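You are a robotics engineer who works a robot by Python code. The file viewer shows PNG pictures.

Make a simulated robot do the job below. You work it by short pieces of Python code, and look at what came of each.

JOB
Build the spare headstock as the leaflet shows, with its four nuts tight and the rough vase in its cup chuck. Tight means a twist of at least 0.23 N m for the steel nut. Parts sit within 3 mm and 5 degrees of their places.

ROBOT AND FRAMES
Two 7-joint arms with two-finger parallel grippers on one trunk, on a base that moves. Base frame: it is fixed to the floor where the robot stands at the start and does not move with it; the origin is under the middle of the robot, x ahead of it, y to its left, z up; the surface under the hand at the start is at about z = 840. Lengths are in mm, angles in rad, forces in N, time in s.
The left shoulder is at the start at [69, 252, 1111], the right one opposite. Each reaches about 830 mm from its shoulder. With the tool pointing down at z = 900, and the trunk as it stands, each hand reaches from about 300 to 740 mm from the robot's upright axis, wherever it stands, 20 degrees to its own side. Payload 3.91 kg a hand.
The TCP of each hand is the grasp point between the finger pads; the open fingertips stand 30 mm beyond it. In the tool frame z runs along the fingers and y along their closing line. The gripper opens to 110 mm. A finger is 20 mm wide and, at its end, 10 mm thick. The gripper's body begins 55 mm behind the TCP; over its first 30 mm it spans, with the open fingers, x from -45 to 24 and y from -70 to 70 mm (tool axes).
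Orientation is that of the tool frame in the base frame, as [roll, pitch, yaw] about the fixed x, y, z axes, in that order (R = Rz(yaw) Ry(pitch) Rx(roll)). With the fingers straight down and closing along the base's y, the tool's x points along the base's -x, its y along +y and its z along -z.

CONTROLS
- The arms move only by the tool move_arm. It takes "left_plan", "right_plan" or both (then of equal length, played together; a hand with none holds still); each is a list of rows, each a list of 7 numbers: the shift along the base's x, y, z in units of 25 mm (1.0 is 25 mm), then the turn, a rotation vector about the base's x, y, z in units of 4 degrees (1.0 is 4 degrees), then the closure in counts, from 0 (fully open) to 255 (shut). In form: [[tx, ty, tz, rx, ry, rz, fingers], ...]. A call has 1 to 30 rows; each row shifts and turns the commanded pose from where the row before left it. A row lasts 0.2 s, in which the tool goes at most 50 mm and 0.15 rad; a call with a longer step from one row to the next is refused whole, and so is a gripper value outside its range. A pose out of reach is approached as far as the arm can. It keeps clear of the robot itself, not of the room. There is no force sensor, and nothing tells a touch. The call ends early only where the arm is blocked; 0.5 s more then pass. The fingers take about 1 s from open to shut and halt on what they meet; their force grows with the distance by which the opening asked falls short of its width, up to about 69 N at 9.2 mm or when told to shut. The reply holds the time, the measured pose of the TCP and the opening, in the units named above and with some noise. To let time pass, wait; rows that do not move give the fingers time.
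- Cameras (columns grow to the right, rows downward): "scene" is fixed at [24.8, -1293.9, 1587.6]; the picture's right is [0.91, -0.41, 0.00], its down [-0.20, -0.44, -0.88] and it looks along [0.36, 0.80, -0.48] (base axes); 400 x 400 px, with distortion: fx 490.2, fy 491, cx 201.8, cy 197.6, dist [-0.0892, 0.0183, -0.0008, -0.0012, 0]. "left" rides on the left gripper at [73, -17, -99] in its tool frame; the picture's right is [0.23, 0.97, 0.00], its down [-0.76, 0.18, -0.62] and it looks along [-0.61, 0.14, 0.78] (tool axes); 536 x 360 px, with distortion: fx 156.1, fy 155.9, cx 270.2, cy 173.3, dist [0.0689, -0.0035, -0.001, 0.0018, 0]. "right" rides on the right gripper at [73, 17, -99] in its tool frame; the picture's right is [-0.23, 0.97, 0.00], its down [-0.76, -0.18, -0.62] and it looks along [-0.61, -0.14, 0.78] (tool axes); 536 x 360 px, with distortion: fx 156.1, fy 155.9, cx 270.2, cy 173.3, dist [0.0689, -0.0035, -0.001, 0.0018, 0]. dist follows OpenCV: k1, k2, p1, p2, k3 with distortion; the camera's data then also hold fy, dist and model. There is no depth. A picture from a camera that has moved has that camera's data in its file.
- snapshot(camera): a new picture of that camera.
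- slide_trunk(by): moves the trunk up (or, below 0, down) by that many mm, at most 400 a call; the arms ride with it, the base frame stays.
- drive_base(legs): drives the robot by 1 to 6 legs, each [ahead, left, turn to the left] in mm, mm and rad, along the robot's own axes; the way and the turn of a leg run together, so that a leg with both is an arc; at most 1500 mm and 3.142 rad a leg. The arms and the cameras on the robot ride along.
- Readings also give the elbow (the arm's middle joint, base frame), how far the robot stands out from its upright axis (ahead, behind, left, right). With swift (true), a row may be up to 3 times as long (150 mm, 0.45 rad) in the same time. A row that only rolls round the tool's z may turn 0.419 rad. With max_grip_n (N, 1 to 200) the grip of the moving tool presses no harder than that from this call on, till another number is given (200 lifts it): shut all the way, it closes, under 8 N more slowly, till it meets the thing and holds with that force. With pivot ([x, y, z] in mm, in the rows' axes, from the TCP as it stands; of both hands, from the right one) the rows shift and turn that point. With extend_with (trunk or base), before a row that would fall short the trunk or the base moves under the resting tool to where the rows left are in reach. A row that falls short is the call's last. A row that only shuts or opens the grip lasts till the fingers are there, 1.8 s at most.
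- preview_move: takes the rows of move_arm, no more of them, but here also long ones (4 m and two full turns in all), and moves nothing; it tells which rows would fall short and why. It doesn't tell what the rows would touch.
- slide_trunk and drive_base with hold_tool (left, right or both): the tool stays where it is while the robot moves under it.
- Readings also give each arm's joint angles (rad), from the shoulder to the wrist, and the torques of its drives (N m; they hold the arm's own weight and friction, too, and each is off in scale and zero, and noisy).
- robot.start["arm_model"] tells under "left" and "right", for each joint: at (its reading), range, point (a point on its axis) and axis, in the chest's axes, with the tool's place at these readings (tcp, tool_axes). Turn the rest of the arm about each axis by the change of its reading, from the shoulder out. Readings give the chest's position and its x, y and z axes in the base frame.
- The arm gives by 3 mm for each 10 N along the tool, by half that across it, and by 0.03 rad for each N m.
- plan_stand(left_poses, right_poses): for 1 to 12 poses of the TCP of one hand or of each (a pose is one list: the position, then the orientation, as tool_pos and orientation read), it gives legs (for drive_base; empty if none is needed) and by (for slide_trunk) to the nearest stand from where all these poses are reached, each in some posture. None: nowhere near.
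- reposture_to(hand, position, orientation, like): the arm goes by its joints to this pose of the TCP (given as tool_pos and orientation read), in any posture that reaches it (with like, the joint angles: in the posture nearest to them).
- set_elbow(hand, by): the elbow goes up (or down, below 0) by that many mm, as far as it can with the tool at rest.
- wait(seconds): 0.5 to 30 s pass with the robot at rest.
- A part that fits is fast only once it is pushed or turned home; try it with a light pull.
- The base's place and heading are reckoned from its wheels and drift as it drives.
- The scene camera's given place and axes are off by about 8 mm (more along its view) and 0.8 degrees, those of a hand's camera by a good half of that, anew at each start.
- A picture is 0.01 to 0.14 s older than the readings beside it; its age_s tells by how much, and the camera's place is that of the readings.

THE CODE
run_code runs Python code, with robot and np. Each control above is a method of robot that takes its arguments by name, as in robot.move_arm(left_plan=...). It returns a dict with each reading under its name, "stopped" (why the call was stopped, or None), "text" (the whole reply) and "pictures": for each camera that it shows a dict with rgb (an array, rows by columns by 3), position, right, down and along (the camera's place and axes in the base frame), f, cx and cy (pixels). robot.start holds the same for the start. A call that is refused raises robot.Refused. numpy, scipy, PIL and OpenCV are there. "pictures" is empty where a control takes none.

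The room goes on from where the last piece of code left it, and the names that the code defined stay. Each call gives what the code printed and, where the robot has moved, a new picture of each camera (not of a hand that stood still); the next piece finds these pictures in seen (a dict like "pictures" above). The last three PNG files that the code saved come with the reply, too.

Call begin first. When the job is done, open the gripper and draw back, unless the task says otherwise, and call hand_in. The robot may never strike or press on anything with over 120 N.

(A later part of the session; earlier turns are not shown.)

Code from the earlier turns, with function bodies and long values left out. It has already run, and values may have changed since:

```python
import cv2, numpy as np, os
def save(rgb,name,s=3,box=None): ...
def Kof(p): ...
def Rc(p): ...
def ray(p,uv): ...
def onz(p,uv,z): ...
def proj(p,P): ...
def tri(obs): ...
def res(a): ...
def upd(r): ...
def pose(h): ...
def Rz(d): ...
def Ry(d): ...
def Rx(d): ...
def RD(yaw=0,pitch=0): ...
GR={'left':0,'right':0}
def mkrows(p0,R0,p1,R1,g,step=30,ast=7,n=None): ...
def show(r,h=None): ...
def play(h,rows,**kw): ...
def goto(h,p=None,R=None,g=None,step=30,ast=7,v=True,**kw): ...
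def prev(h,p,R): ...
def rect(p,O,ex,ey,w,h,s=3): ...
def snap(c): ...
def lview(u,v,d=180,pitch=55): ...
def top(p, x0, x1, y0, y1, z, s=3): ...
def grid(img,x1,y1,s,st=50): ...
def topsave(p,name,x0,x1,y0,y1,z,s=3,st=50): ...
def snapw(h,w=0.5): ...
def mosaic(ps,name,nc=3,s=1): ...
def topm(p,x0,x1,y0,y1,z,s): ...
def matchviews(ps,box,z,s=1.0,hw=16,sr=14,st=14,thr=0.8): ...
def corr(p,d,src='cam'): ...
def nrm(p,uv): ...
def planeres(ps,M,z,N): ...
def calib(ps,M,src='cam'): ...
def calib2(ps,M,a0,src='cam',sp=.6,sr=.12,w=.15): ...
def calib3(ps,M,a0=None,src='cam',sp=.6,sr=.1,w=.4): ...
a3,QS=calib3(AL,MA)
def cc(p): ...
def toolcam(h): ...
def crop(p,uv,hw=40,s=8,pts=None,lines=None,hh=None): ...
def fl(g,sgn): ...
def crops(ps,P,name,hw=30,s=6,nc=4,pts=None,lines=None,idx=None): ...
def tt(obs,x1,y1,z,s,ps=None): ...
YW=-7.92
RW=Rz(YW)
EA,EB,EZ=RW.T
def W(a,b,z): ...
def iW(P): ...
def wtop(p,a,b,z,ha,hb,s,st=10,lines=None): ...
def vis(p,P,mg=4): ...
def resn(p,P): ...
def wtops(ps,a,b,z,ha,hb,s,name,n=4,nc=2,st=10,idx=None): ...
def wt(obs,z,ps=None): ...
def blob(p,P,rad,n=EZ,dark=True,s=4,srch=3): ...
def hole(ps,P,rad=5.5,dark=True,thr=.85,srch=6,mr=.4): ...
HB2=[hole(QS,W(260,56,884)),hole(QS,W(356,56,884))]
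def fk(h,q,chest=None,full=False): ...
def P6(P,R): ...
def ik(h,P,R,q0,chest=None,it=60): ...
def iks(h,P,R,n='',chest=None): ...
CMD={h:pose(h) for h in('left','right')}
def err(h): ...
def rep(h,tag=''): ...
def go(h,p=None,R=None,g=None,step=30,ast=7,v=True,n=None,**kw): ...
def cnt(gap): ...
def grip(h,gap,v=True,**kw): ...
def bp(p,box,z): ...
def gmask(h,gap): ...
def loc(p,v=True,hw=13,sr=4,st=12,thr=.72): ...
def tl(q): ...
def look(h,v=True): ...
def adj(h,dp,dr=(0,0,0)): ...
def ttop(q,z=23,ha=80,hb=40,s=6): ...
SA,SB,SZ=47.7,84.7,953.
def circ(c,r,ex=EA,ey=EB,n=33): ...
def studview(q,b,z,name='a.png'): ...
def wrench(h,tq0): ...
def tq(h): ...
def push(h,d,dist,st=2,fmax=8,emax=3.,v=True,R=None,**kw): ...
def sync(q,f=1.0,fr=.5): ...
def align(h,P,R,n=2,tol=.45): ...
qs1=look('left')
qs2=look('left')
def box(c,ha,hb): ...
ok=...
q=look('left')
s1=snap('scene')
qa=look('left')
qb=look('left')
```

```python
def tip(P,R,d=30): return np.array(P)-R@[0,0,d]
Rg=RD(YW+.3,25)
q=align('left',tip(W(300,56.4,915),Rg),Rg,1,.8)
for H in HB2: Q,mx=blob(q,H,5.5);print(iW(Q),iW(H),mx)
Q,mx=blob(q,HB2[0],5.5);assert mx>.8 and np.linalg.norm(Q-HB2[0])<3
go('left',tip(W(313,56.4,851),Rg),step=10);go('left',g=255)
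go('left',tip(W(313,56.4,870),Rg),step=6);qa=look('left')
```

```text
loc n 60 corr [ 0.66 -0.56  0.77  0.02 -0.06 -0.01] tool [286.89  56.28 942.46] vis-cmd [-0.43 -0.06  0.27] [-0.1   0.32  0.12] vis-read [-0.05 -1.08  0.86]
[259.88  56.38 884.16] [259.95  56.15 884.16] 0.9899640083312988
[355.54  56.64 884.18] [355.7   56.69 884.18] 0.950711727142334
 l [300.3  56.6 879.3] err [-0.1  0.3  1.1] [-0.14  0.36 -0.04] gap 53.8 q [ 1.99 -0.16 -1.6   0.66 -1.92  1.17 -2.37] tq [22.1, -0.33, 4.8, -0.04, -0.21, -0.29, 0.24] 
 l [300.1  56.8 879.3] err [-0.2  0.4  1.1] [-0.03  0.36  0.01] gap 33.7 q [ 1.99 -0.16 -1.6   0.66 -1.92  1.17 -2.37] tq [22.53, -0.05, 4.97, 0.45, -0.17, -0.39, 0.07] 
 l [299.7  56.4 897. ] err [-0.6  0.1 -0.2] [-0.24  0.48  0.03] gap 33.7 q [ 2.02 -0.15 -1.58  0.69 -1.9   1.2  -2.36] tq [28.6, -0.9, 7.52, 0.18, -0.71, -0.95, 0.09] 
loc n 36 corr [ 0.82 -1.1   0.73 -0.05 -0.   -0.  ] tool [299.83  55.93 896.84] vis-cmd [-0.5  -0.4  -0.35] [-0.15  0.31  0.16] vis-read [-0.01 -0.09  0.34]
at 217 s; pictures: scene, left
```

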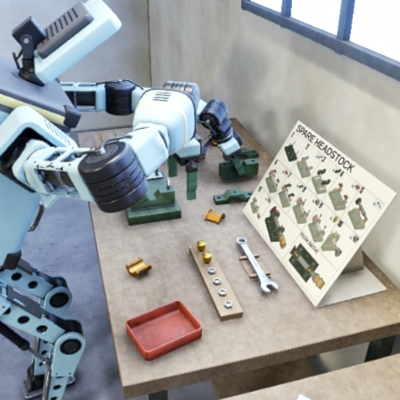

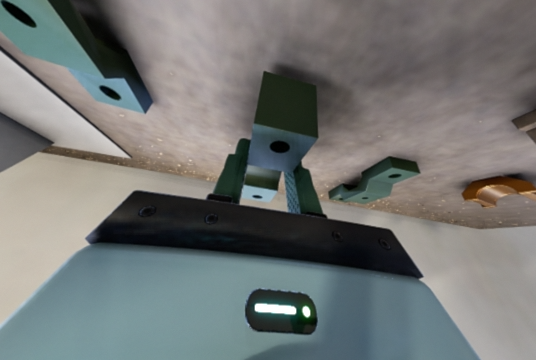

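```python
go('left',tip(W(208,56.4,870),Rg),step=20);go('left',tip(W(208,56.4,855),Rg),step=8)
push('left',-EZ,7,1.5,fmax=6,emax=2.5)
grip('left',56);go('left',tip(W(208,56.4,920),Rg),step=15)
Rg=RD(YW)
q=align('left',W(203,56.4,935),Rg,0)
h1,m1=blob(q,W(203-47.85,56.4,884.2),5.6,srch=6);h2,m2=blob(q,W(203+47.85,56.4,884.2),5.6,srch=6);print(iW(h1),m1,iW(h2),m2)
wtops([q],203,56,884.2,80,40,6,'a.png',idx=[0],nc=1)
```

```text
l [195.7  57.1 897.5] err [0.4 0.7 0.3] [-0.24  0.48  0.03] gap 33.7 q [ 2.05  0.12 -1.64  1.41 -2.    1.33 -1.92] tq [26.75, -0.44, 12.4, 0.17, -1.02, -0.38, 0.18] 
 l [194.8  56.2 883.4] err [-0.5 -0.2  1.2] [-0.24  0.48  0.03] gap 33.7 q [ 2.03  0.12 -1.66  1.41 -2.02  1.31 -1.91] tq [25.82, -0.56, 12.13, -0.38, -1.16, -0.44, 0.16] 
  [195.3  56.3 880.7] err [-1.  -0.8  0.9] [-0.2  0.5  0. ] F [0. 0. 0.] M [0. 0. 0.]
  [195.3  56.3 879.2] err [-1.2  0.3 -0.6] [-0.2  0.5  0. ] F [ 1.4 -1.5 -0. ] M [0.29 0.11 0.17]
  [195.3  56.3 877.7] err [-0.9 -0.8  0.7] [-0.2  0.4 -0.1] F [ 2.1 -2.1  0.8] M [0.38 0.28 0.17]
  [195.3  56.3 876.2] err [-1.1 -0.6  2.2] [-0.1  0.4 -0. ] F [-1.6  0.9  5.5] M [-0.3  -0.68 -0.08]
  [195.3  56.3 875.2] err [-1.4 -0.6  3.3] [-0.   0.4  0. ] F [-0.5 -0.2 10.2] M [ 0.18  0.29 -0.07]
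  contact
 l [194.5  55.1 876.4] err [-0.9 -1.2  1.2] [-0.14  0.36 -0.04] gap 56.1 q [ 2.02  0.12 -1.66  1.4  -2.03  1.3  -1.9 ] tq [20.8, -0.1, 7.86, -0.14, -0.3, -0.13, 0.13] 
 l [193.3  55.2 948.6] err [-2.  -1.1  1.4] [-0.03  0.36  0.12] gap 56.1 q [ 2.12  0.12 -1.59  1.42 -1.93  1.4  -1.94] tq [20.76, 0.69, 8.29, -0.41, -0.21, -0.09, 0.15] 
loc n 30 corr [ 0.75  0.05  0.61 -0.   -0.05  0.07] tool [201.75  56.16 935.48] vis-cmd [-1.25 -0.24  0.48] [-0.16  0.3  -0.15] vis-read [-0.9   0.43 -1.12]
[154.77  55.82 884.2 ] 0.9855043888092041 [250.17  56.13 884.2 ] 0.9704708456993103
a.png [0] [array([ 126.,   42., 1037.])]
at 226 s; pictures: scene, left, a.png
```

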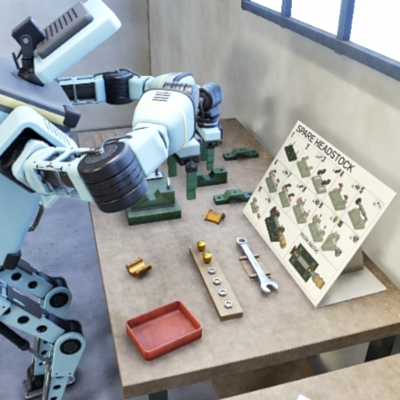

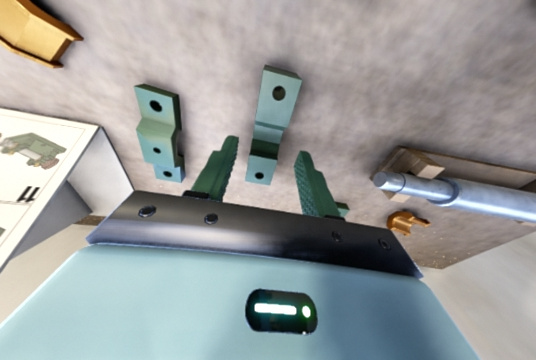

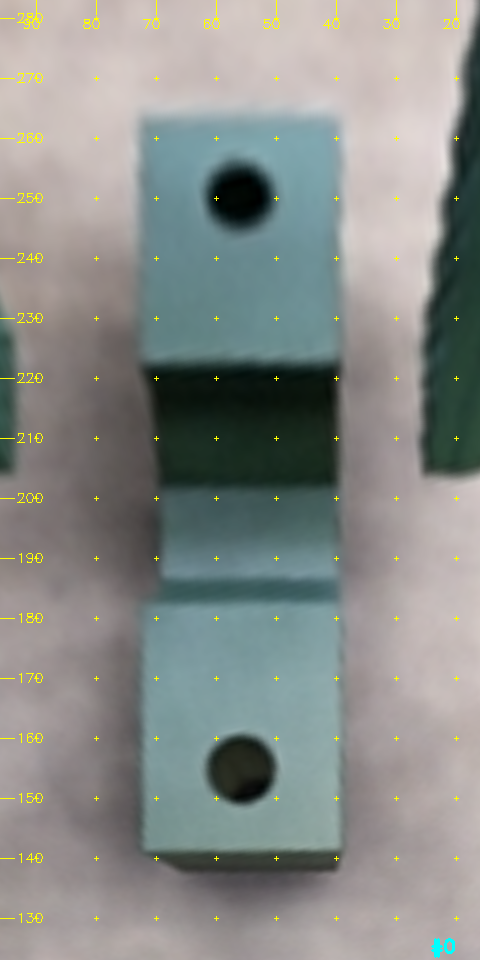

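```python
sync(q);go('left',W(202.5,55.6,935),Rg,v=False);go('left',W(202.5,55.6,876),step=10);qa=look('left')
go('left',g=255);go('left',W(202.5,55.6,900),step=6,v=False);go('left',W(202.5,55.6,1020),step=20,v=False)
go('left',W(0,SB-.8,1020))
q=align('left',W(0,SB-.8,991),Rg,1,.4)
zt=q['vp'][2]+884.2-qa['vp'][2]
Q,mx=blob(q,W(-SA,SB,zt),5.7);print(iW(Q),mx)
im=crop(q,(275,130),80,7,lines=[circ(W(-SA,SB,zt),5.7),box(W(0,SB,zt),61.7,16.8),box(W(0,SB,zt-42),61.7,16.8)])
save(im,'a.png',1)
```

```text
l [202.   55.5 876.2] err [-0.5 -0.1  0.2] [-0.15  0.34 -0.08] gap 56.1 q [ 2.   -0.08 -1.56  0.85 -1.64  1.53 -2.35] tq [21.84, -0.48, 6.03, 0.25, 0.05, -0.04, 0.16] 
loc: few 3
 l [201.9  55.1 876.6] err [-0.6 -0.5  0.6] [-0.21  0.23  0.04] gap 33.5 q [ 2.   -0.08 -1.56  0.85 -1.64  1.53 -2.35] tq [21.93, 0.08, 6.01, 0.0, -0.03, 0.1, 0.1] 
 l [   0.6   84.3 1020.8] err [0.6 0.4 0.8] [-0.15  0.23 -0.08] gap 33.5 q [ 2.2   0.3  -1.38  1.9  -1.38  1.74 -1.66] tq [20.52, 0.61, 11.71, -1.92, 0.09, -0.08, 0.14] 
loc n 55 corr [-0.29  0.08 -1.03 -0.08 -0.03 -0.03] tool [  0.44  84.98 991.07] vis-cmd [0.44 1.08 0.07] [-0.18  0.28 -0.13] vis-read [ 0.2   1.79 -1.13]
loc n 60 corr [ 0.05  0.79 -1.1  -0.11 -0.05  0.02] tool [ -0.01  82.93 990.94] vis-cmd [-0.01 -0.97 -0.06] [ 0.   -0.02  0.15] vis-read [-1.12  0.93 -0.26]
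[-47.93  83.4  998.49] 0.9240714311599731
at 237 s; pictures: scene, left, a.png
```

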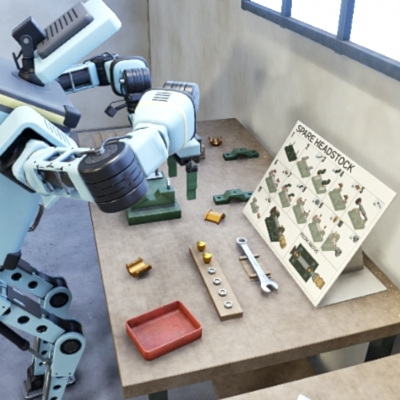

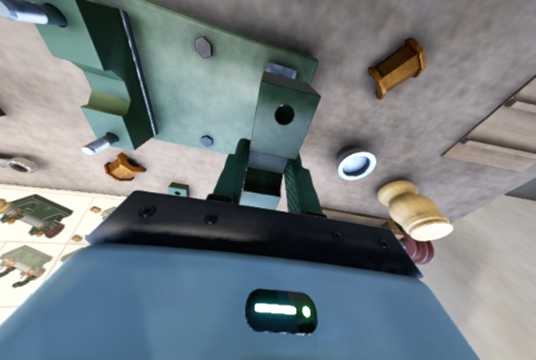

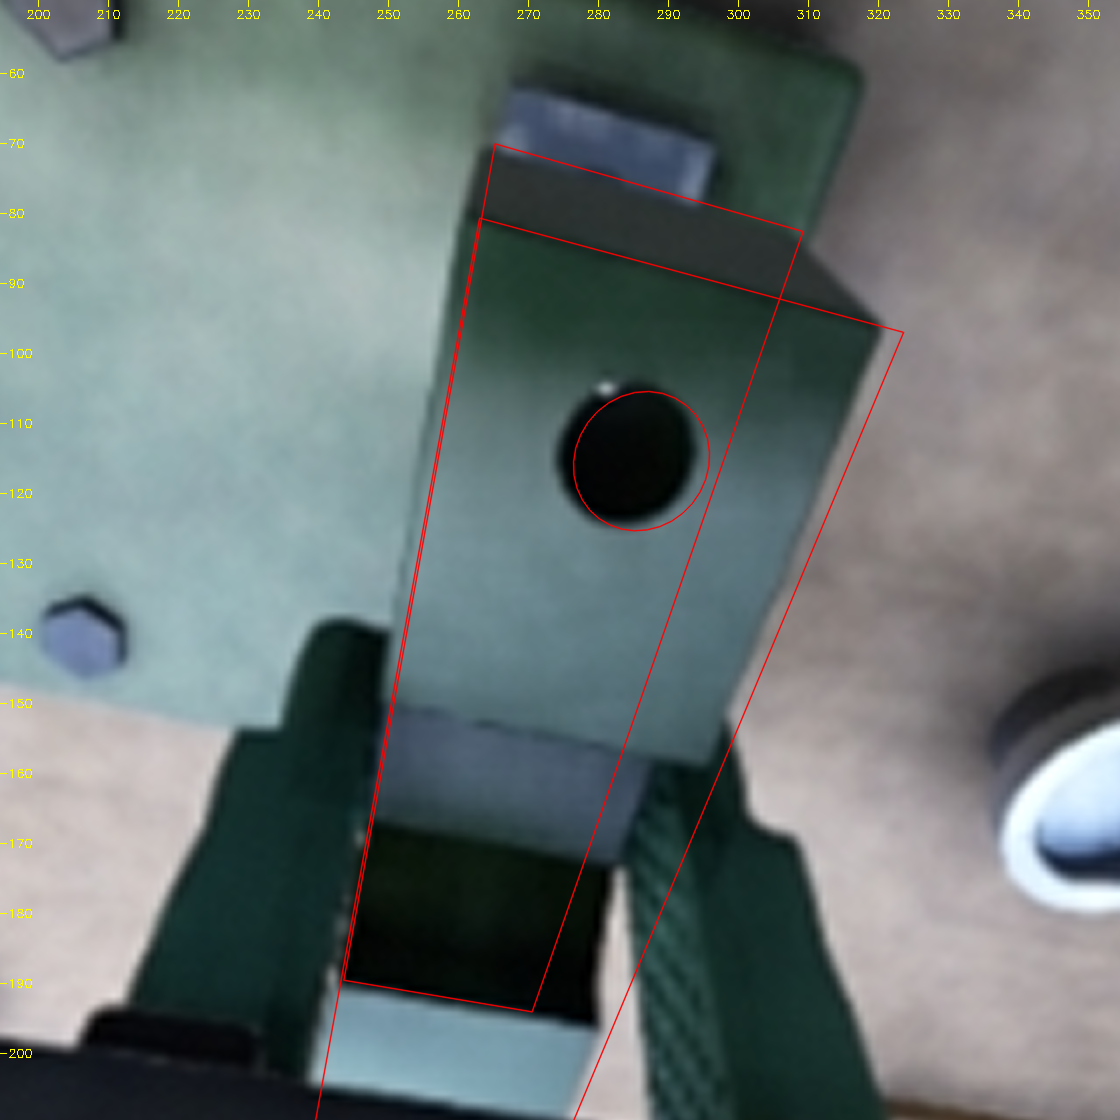

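```python
go('left',CMD['left'][0]+1.1*EB+.2*EA,v=False)
ok=push('left',-EZ,14,2,fmax=6,v=False)
if ok: ok=push('left',-EZ,60,7.5,fmax=8,v=False)
if ok:
    push('left',-EZ,8,1.5,fmax=7);q=look('left')
    if q['vp'][2]<916:
        go('left',CMD['left'][0]+1.5*EZ,v=False);grip('left',54)
        go('left',W(0,SB,1020),step=15);qa=look('left')
        go('left',W(0,0,1030));qb=look('left')
        wtops([qa,qb],0,0,921,80,120,4,'a.png',idx=[0,1],st=10,nc=1)
```

```text
[  0.2  85.  915.5] err [ 0.7 -1.1  0.3] [0.  0.  0.2] F [0. 0. 0.] M [0. 0. 0.]
  [  0.2  85.  914. ] err [-0.3  0.9  1.2] [0.1 0.  0.2] F [-1.  -0.5 -0. ] M [ 0.25 -0.39  0.09]
  [  0.2  85.  912.5] err [-0.2  0.9  2.5] [0.1 0.2 0.2] F [-0.4  1.   2.1] M [-0.02 -0.17  0.1 ]
  [  0.2  85.  911. ] err [-0.2  0.9  3.9] [-0.   0.2  0.2] F [-0.4  2.6  8.3] M [-0.43 -0.09  0.02]
  contact
loc n 22 corr [ 1.02  0.87 -0.73  0.04 -0.05 -0.06] tool [  0.22  85.24 913.38] vis-cmd [0.02 0.24 2.38] [-0.02  0.22  0.2 ] vis-read [ 0.25 -0.65 -1.52]
 l [ -1.1  85.2 913.1] err [-1.3  0.2  0.6] [0.09 0.11 0.21] gap 53.9 q [ 2.02  0.32 -1.53  1.95 -1.61  1.61 -1.64] tq [16.8, -0.24, 8.25, -0.11, 0.05, -0.02, 0.16] 
 l [  -1.6   84.8 1020. ] err [-1.6  0.1  0. ] [ 0.09 -0.06  0.27] gap 53.9 q [ 2.18  0.3  -1.36  1.91 -1.4   1.76 -1.64] tq [17.0, 1.27, 7.75, -1.04, 0.06, 0.07, 0.19] 
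loc n 112 corr [-0.54  0.5  -0.87 -0.   -0.11 -0.05] tool [  -1.08   84.75 1019.76] vis-cmd [-1.08  0.05 -0.24] [-0.08 -0.03  0.22] vis-read [ 0.35 -0.23  0.06]
 l [  -0.6   -1.1 1030.3] err [-0.6 -1.1  0.3] [0.21 0.11 0.21] gap 53.9 q [ 2.22  0.05 -1.38  1.7  -1.4   1.74 -1.59] tq [17.04, 1.88, 8.18, -1.09, 0.01, -0.09, 0.13] 
loc n 126 corr [ 0.37 -0.34 -0.01 -0.06 -0.08  0.07] tool [   0.12   -0.36 1030.81] vis-cmd [ 0.12 -0.36  0.81] [-0.02  0.06  0.33] vis-read [-0.18 -0.37  0.11]
a.png [0, 1] [array([ -77.,   70., 1121.]), array([ -76.,  -15., 1132.])]
at 253 s; pictures: scene, left, a.png
```

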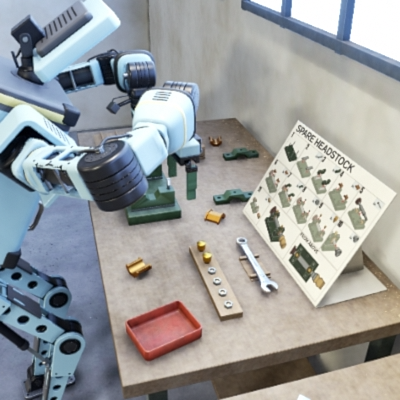

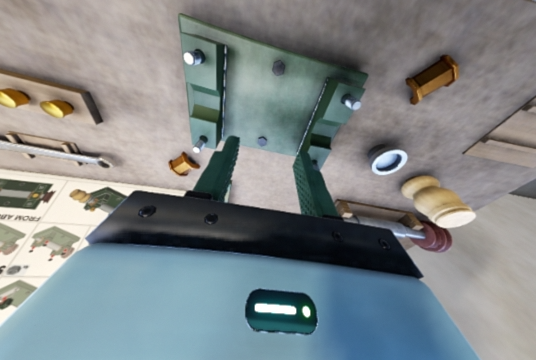

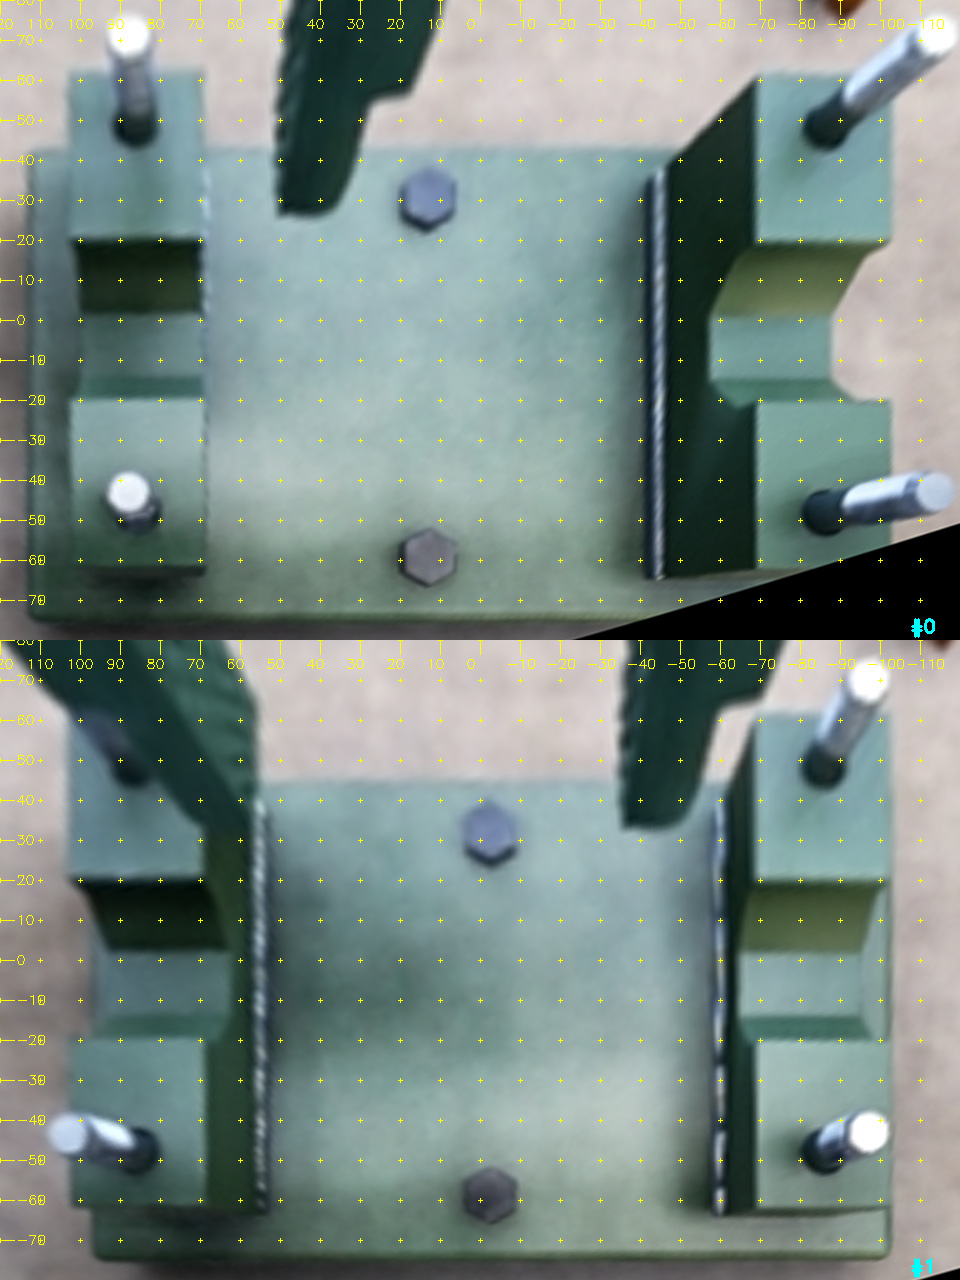

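```python
go('left',W(150,200,1030),RD(YW,15))
SV=[]
for P,R in [(W(290,340,960),RD(YW,20)),(W(300,300,950),RD(YW+30,25))]:
    go('left',P,R);SV.append(look('left'))
go('left',W(200,300,1030),RD(YW,10))
SR=[]
for P,R in [(W(-71,-330,950),RD(YW)),(W(-71,-300,930),RD(YW-60)),(W(-60,-330,930),RD(YW-120))]:
    go('right',P,R);SR.append(look('right'))
wtops(SV+[QS[19]],318,339,866,45,45,6,'a.png',idx=[0,1,2],nc=3)
wtops(SR,-71,-330,866,45,45,6,'b.png',idx=[0,1,2],nc=3)
mosaic([crop(p,proj(p,W(-71,-330,855))[0],45,6) for p in SR]+[crop(p,proj(p,W(318,339,855))[0],45,6) for p in SV],'c.png',3)
```

```text
l [ 150.8  198.6 1030.2] err [ 0.8 -1.4  0.2] [ 0.03 -0.24  0.16] gap 53.9 q [ 2.18  0.49 -1.4   1.64 -1.69  1.64 -2.15] tq [20.12, -0.06, 8.42, -0.66, -0.19, -0.04, 0.19] 
 l [292.  339.6 959.7] err [ 2.  -0.4 -0.3] [-0.03  0.06  0.48] gap 53.9 q [ 2.06  0.43 -1.43  0.94 -1.79  1.35 -2.76] tq [23.49, 1.29, 5.97, 0.19, -0.1, -0.36, 0.12] 
loc n 21 corr [-0.59 -0.6   0.33 -0.06  0.01  0.01] tool [292.23 338.33 959.87] vis-cmd [ 2.23 -1.67 -0.13] [ 0.06 -0.04  0.48] vis-read [ 0.57 -1.47 -0.03]
 l [300.4 299.8 949.8] err [ 0.4 -0.2 -0.2] [ 0.07 -0.07  0.49] gap 53.9 q [ 2.07  0.3  -1.51  0.95 -1.99  1.4  -2.07] tq [22.99, 0.59, 6.59, 0.47, -0.3, -0.22, 0.12] 
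loc n 13 corr [ 0.87 -0.2   0.84  0.03 -0.04 -0.02] tool [300.86 299.22 950.41] vis-cmd [ 0.86 -0.78  0.41] [ 0.08 -0.09  0.44] vis-read [ 0.48 -0.4   0.51]
 l [ 199.9  300.  1030.9] err [-0.1 -0.   0.9] [ 0.03 -0.31  0.04] gap 53.9 q [ 2.17  0.55 -1.39  1.31 -1.66  1.67 -2.52] tq [20.69, -0.3, 7.5, -0.56, 0.05, 0.01, 0.12] 
 r [ -60.9 -326.8  957.3] err [10.1  3.2  7.3] [0.2  0.29 0.55] gap 110.1 q [-0.33  1.45  1.04  2.51 -1.45  1.75 -2.16] tq [5.19, 8.27, 5.2, -0.56, 0.08, -0.08, 0.13] 
loc n 165 corr [ 1.15  1.32 -0.56  0.06  0.01 -0.02] tool [ -60.6  -323.99  958.43] vis-cmd [10.4   6.01  8.43] [0.21 0.35 0.58] vis-read [0.43 2.97 1.03]
 r [ -60.1 -319.2  955.1] err [ 10.9 -19.2  25.1] [ 0.32  0.28 47.03] gap 110.1 q [-0.33  1.48  1.01  2.51 -1.46  1.72 -1.9 ] tq [6.19, 7.95, 5.24, -0.05, 0.0, -0.08, 0.08] 
loc n 169 corr [ 1.6   0.84 -0.11  0.02 -0.01  0.06] tool [ -58.84 -318.05  954.87] vis-cmd [ 12.16 -18.05  24.87] [ 0.43  0.27 47.14] vis-read [ 1.24  1.2  -0.33]
 r [ -46.2 -350.6  954. ] err [ 13.8 -20.6  24. ] [ 0.52 -0.15 46.98] gap 110.1 q [-0.3   1.4   1.    2.43 -1.5   1.78 -1.  ] tq [6.03, 8.74, 5.65, 0.22, -0.01, -0.07, 0.1] 
loc n 137 corr [ 0.6   0.57  0.4  -0.01  0.1   0.03] tool [ -46.97 -348.48  954.06] vis-cmd [ 13.03 -18.48  24.06] [ 0.53 -0.25 47.28] vis-read [-0.28  1.72 -0.04]
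a.png [0, 1, 2] [array([ 186.,  323., 1029.]), array([ 211.,  230., 1010.]), array([ 191.,  306., 1204.])]
b.png [0, 1, 2] [array([-139., -307., 1063.]), array([-131., -284., 1060.]), array([ -53., -269., 1059.])]
at 267 s; pictures: scene, right, left, a.png, b.png, c.png
```

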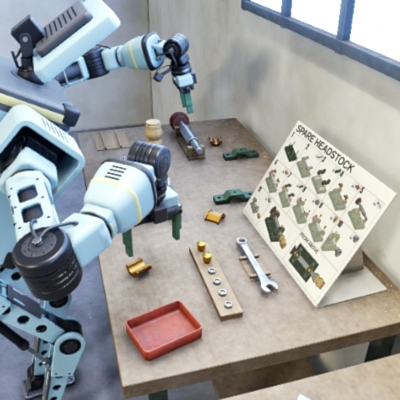

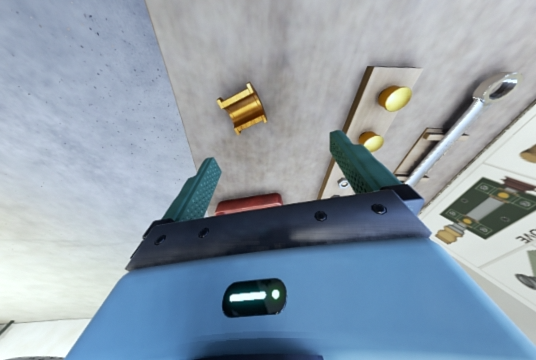

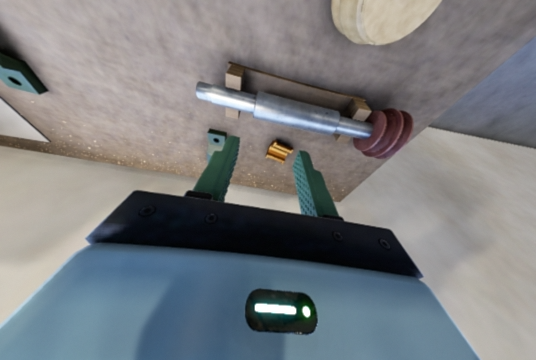

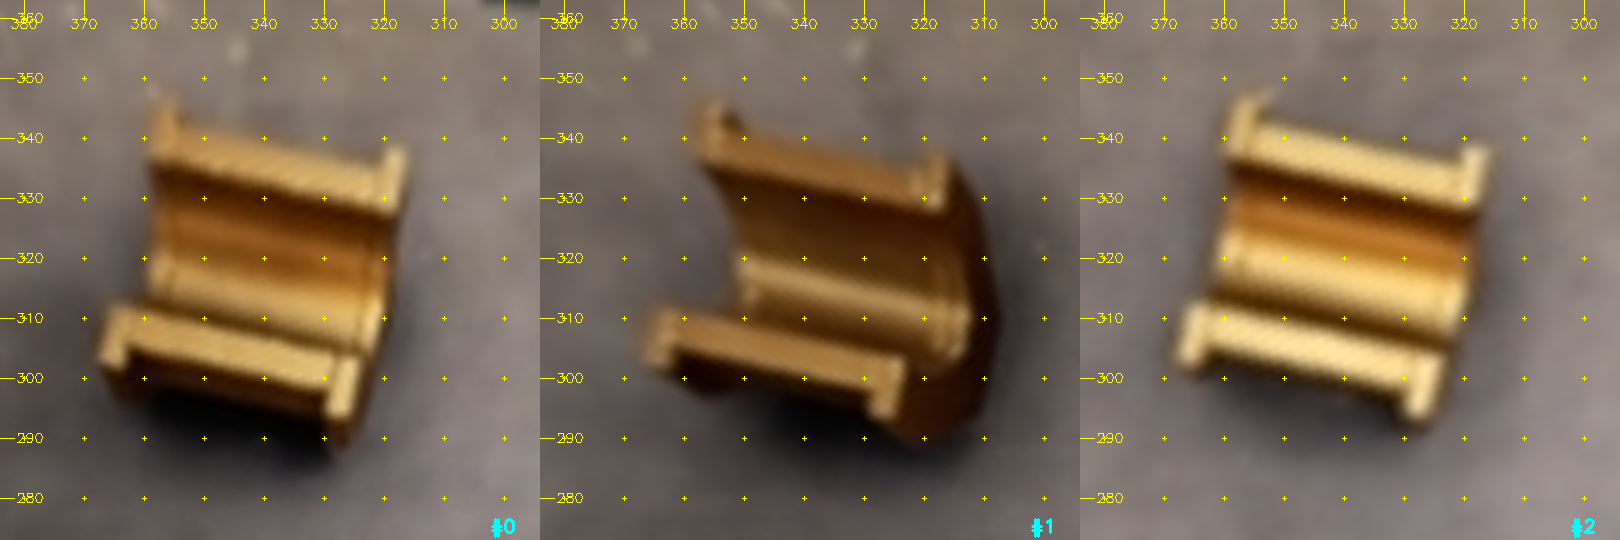

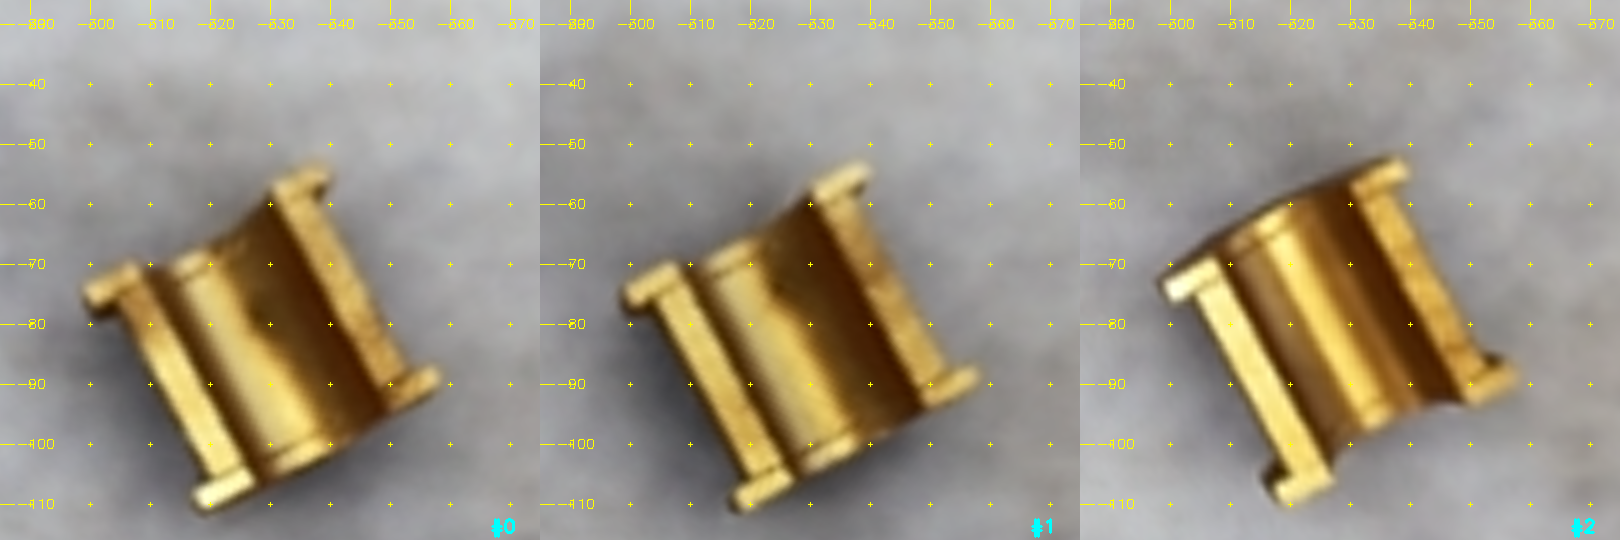

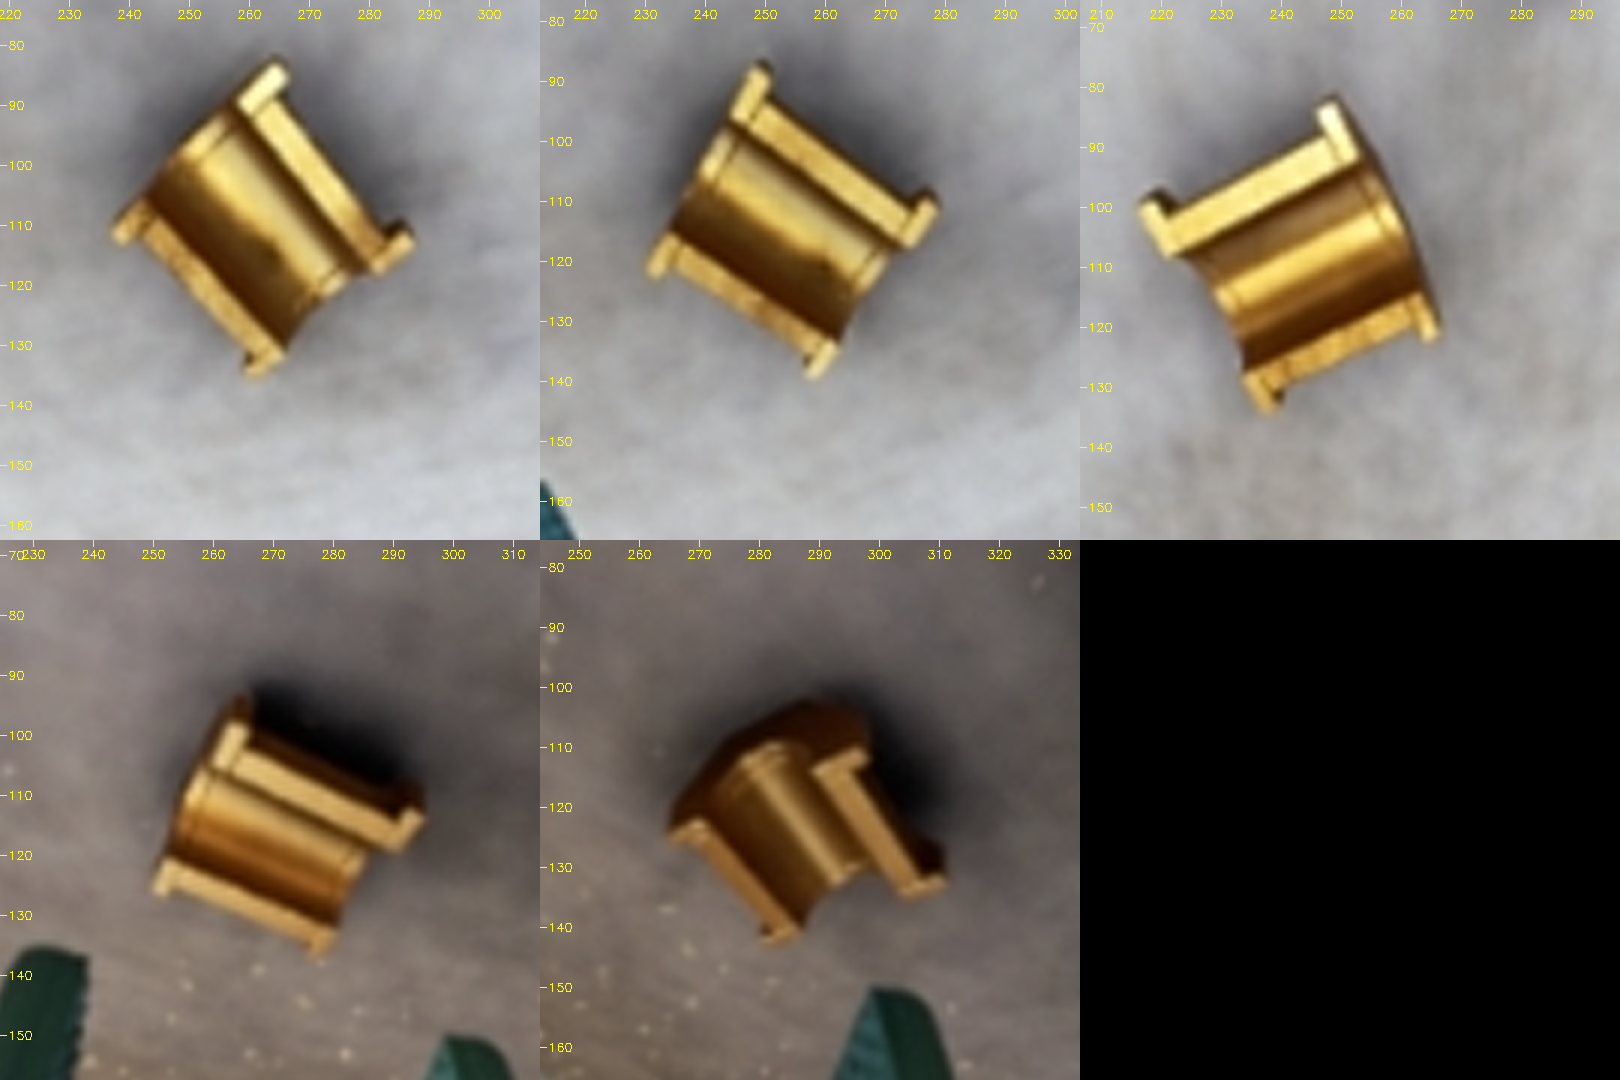

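```python
def go(h,p=None,R=None,g=None,step=30,ast=7,v=True,n=None,lim=6,**kw):
    p0,R0=CMD[h]
    if p is None:p=p0
    if R is None:R=R0
    if g is not None: GR[h]=g
    r=play(h,mkrows(p0,R0,p,R,GR[h],step,ast,n),**kw)
    CMD[h]=(np.array(p,float),R);e=err(h)
    bad=r['stopped'] or np.linalg.norm(e[0])>lim or np.linalg.norm(e[1])>lim/2 or 'short' in r['text']
    if v or bad: rep(h)
    if bad:
        CMD[h]=pose(h);raise RuntimeError(r['text'][:300])
    return r
def play(h,rows,**kw):
    for i in range(0,len(rows),30):
        r=upd(robot.move_arm(**{h+'_plan':[[float(x) for x in w] for w in rows[i:i+30]]},**kw))
        if r['stopped'] or 'short' in r['text']: break
    return r
CMD['right']=pose('right');sync(SR[-1],1,1)
from scipy.optimize import minimize
from scipy.ndimage import map_coordinates
def gray(p):
    if 'g' not in p: p['g']=p['rgb'].astype(float).mean(2)
    return p['g']
def edgescore(ps,polys,d=.7):
    # polys: list of closed 3D CCW (seen from above) polygons, brighter inside
    A=[];N=[]
    for Pq in polys:
        for i in range(len(Pq)):
            u,w=Pq[i],Pq[(i+1)%len(Pq)];L=np.linalg.norm(w-u);k=8 if L>12 else 3
            n=np.cross(w-u,EZ)/L
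            for t in (np.arange(k)+.5)/k: A.append(u+(w-u)*t);N.append(n)
    A=np.array(A);N=np.array(N);s=0
    for p in ps:
        f=lambda X:map_coordinates(gray(p),proj(p,X)[:,::-1].T,order=1,mode='nearest')
        s+=np.sqrt(np.abs(f(A-d*N)-f(A+d*N))+4).mean()
    return s/len(ps)
def shellpoly(x):
    a,b,z,yaw,L,Wf,Wb,Wi,T=x;R=RW@Rz(yaw);c=W(a,b,z)
    P=np.array([[-L,Wi],[L,Wi],[L,Wf],[L-T,Wf],[L-T,Wb],[-L+T,Wb],[-L+T,Wf],[-L,Wf]]);P=np.c_[P,np.zeros(8)]
    return [c+P@R.T,c+(P*[-1,-1,1])@R.T]
def fit(f,x0,free,stp=1.):
    x0=np.array(x0,float);free=list(free)
    def g(y): x=x0.copy();x[free]=y;return -f(x)
    y=x0[free]
    for s in(stp,stp/2): y=minimize(g,y,method='Nelder-Mead',options=dict(initial_simplex=np.vstack([y,y+np.eye(len(y))*s]),xatol=.02,fatol=1e-4,maxfev=1500)).x
    x0[free]=y;return x0,-g(y)
xA,s=fit(lambda x:edgescore(SR,shellpoly(x)),[-82,-328.3,865,28,21.5,22.5,18.8,12.5,4],range(9));print(xA,s)
xB,s=fit(lambda x:edgescore(SV+[QS[19]],shellpoly(x)),[320,342,865,78,21.5,22.5,18.8,12.5,4],range(9));print(xB,s)
cl=lambda Ps:[np.vstack([P,P[:1]]) for P in Ps]
mosaic([crop(p,proj(p,W(*xA[:3]))[0],35,8,lines=cl(shellpoly(xA))) for p in SR]+[crop(p,proj(p,W(*xB[:3]))[0],35,8,lines=cl(shellpoly(xB))) for p in SV],'c.png',3)
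```

```text
[ -81.46 -328.85  864.53   28.38   21.13   22.26   18.62   12.89    3.21] 7.511694063455149
[320.91 341.93 864.71  77.48  21.22  22.67  18.99  12.81   3.45] 6.401495823370669
at 267 s; pictures: c.png
```

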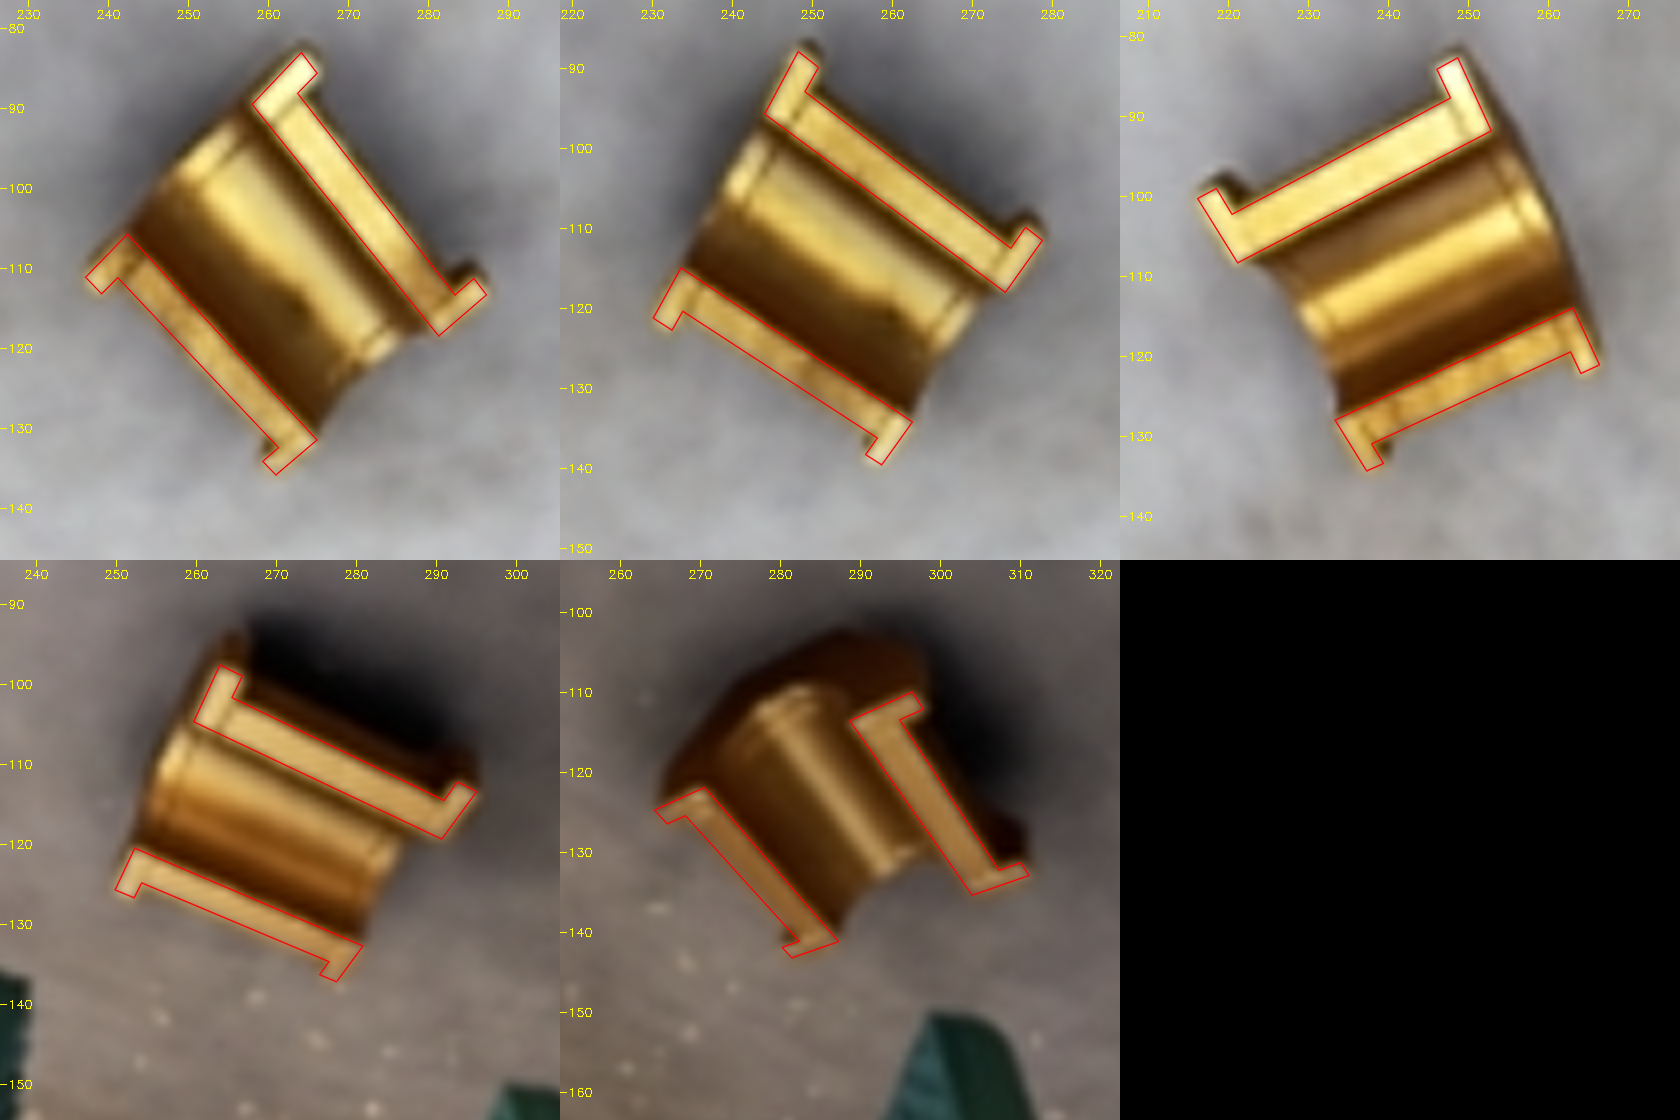

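```python
Rg=RD(YW+xA[3]-90,-15)
iks('right',tip(W(xA[0],xA[1],846.5),Rg),Rg,'shellA')
Rp=RD(YW,-15);iks('right',tip(W(0,-85.8,903),Rp),Rp,'place');iks('right',tip(W(0,-85.8,990),Rp),Rp,'placeup')
iks('right',W(95,-520,885),RD(YW),'nut4');iks('right',W(95,-320,885),RD(YW),'oil')
for a in(SA,-SA):
    for b in(SB,-SB): iks('right',W(a,b,970),RD(YW-60),'stud%d,%d'%(a,b))
```

```text
shellA right [-0.49  1.27  0.9   2.4  -1.51  1.55 -1.34] marg 0.11 elbow [  16. -576. 1053.]
shellA right [-0.49  1.27  0.9   2.4  -1.51  1.55 -1.34] marg 0.11 elbow [  16. -576. 1053.]
shellA right [ 2.44 -0.3   2.08  2.4   1.41  1.24  2.41] marg 0.11 elbow [ 379. -179. 1213.]
shellA right [-0.49  1.27  0.9   2.4  -1.51  1.55 -1.34] marg 0.11 elbow [  16. -576. 1053.]
place right [-0.7   2.48  1.16  2.06 -1.13  1.33 -1.76] marg 0.09 elbow [ 334. -434. 1197.]
place right [ 2.2   0.71 -1.7   2.06 -1.25  1.51 -1.69] marg 0.45 elbow [ 338. -447. 1140.]
placeup right [-0.55  2.47  1.25  2.02 -0.94  1.47 -1.79] marg 0.10 elbow [ 315. -436. 1239.]
placeup right [ 2.38  0.71 -1.64  2.02 -1.05  1.62 -1.69] marg 0.39 elbow [ 330. -444. 1190.]
nut4 right [ 0.01  1.66  0.31  1.61 -1.5   1.38 -2.94] marg 0.07 elbow [ 113. -581. 1131.]
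nut4 right [-0.16  2.51 -0.51  1.61 -0.17  0.66  2.63] marg 0.05 elbow [ 250. -458. 1299.]
nut4 right [2.16 0.02 1.76 1.61 1.49 1.38 1.66] marg 0.42 elbow [ 401. -288. 1132.]
nut4 right [2.16 0.02 1.76 1.61 1.49 1.38 1.66] marg 0.42 elbow [ 401. -288. 1132.]
nut4 right [ 1.22  1.53 -0.78  1.61 -1.61  1.51 -2.93] marg 0.07 elbow [ 109. -582. 1096.]
oil right [-0.34  2.01  0.56  1.98 -1.42  1.15 -2.34] marg 0.54 elbow [ 204. -545. 1195.]
oil right [ 2.55 -0.39  2.25  1.98  1.3   0.98  1.93] marg 0.01 elbow [ 359. -145. 1238.]
oil right [ 2.55 -0.39  2.25  1.98  1.3   0.98  1.93] marg 0.01 elbow [ 359. -145. 1238.]
oil right [ 1.9   1.29 -1.48  1.98 -1.64  1.52 -2.32] marg 0.48 elbow [ 187. -563. 1092.]
stud47,84 right [ 2.3   0.2  -1.68  1.69 -1.36  1.48 -0.48] marg 0.53 elbow [ 394. -288. 1181.]
stud47,-84 right [-0.62  2.47  1.21  2.08 -1.3   1.35 -0.65] marg 0.10 elbow [ 324. -437. 1220.]
stud47,-84 right [-0.62  2.47  1.21  2.08 -1.3   1.35 -0.65] marg 0.10 elbow [ 324. -437. 1220.]
stud47,-84 right [ 2.3   0.72 -1.67  2.08 -1.4   1.53 -0.61] marg 0.44 elbow [ 334. -447. 1167.]
stud-47,84 right [ 2.32  0.17 -1.64  1.97 -1.36  1.46 -0.18] marg 0.55 elbow [ 393. -278. 1189.]
stud-47,-84 right [-0.57  2.46  1.25  2.39 -1.3   1.31 -0.35] marg 0.11 elbow [ 316. -440. 1232.]
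stud-47,-84 right [-0.57  2.46  1.25  2.39 -1.3   1.31 -0.35] marg 0.11 elbow [ 316. -440. 1232.]
stud-47,-84 right [ 2.31  0.72 -1.62  2.39 -1.37  1.51 -0.3 ] marg 0.13 elbow [ 331. -449. 1171.]
at 267 s; pictures: none, as the robot has not moved
```

```python
cA=W(xA[0],xA[1],0)
go('right',tip(cA+900*EZ,Rg),Rg,g=cnt(64))
q=align('right',tip(cA+880*EZ,Rg),Rg,1,.6)
x,s=fit(lambda x:edgescore([q],shellpoly(x)),xA,[0,1,3]);print(x,s)
go('right',tip(cA+846.8*EZ,Rg),step=8);qa=look('right')
go('right',g=255,max_grip_n=40);go('right',tip(cA+900*EZ,Rg),step=10);qb=look('right')
xh,s=fit(lambda x:edgescore([qb],shellpoly(x)),xA+np.r_[0,0,qb['vp'][2]-qa['vp'][2],np.zeros(6)],[0,1,3]);print(xh,s)
mosaic([crop(qa,proj(qa,W(*xA[:3]))[0],45,7,lines=cl(shellpoly(xA))),crop(qb,proj(qb,W(*xh[:3]))[0],45,7,lines=cl(shellpoly(xh)))],'a.png',2)
```

```text
r [ -78.7 -337.1  928.5] err [-0.9 -1.4 -0.5] [ 0.03 -0.27  0.12] gap 63.9 q [-0.36  1.26  0.99  2.42 -1.37  1.71 -1.28] tq [3.78, 7.79, 5.28, 0.36, 0.12, -0.11, 0.06] 
loc n 92 corr [ 1.05  1.66 -0.72  0.07  0.01 -0.03] tool [ -77.88 -335.36  909.68] vis-cmd [-0.11  0.33  0.71] [ 0.   -0.24 -0.04] vis-read [ 0.57  2.1  -0.52]
loc n 89 corr [ 2.07  1.58  0.9   0.08 -0.02 -0.05] tool [ -77.66 -335.41  908.54] vis-cmd [ 0.1   0.27 -0.44] [ 0.14  0.19 -0.02] vis-read [ 1.14  2.4  -0.16]
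[ -81.63 -328.66  864.53   28.33   21.13   22.26   18.62   12.89    3.21] 7.381337462097626
 r [ -78.1 -337.8  874.8] err [-0.3 -2.1 -1. ] [0.17 0.32 0.07] gap 63.9 q [-0.48  1.27  0.89  2.4  -1.51  1.56 -1.34] tq [4.05, 6.46, 5.76, 1.27, 0.18, -0.09, 0.04] 
loc n 51 corr [ 0.48  1.13 -0.15  0.04  0.03 -0.03] tool [ -77.98 -335.54  875.74] vis-cmd [-0.21  0.14 -0.04] [0.09 0.07 0.01] vis-read [-0.23  2.63  0.94]
 r [ -77.6 -338.2  874.8] err [ 0.1 -2.5 -1. ] [0.17 0.32 0.07] gap 43.2 q [-0.48  1.27  0.89  2.4  -1.51  1.56 -1.34] tq [3.82, 7.45, 5.48, 1.28, 0.24, -0.12, 0.09] 
 r [ -78.8 -338.2  929.4] err [-1.1 -2.5  0.4] [0.07 0.26 0.06] gap 43.2 q [-0.4   1.27  1.03  2.42 -1.36  1.71 -1.29] tq [4.59, 8.49, 5.92, 0.45, 0.36, -0.17, 0.11] 
loc n 125 corr [ 1.86  0.84 -0.05  0.06  0.02 -0.08] tool [ -77.92 -336.06  928.95] vis-cmd [-0.15 -0.37 -0.03] [ 0.06  0.17 -0.07] vis-read [ 0.72  2.23 -0.15]
[ -81.62 -329.53  917.74   27.82   21.13   22.26   18.62   12.89    3.21] 7.766318312862345
at 276 s; pictures: scene, right, a.png
```

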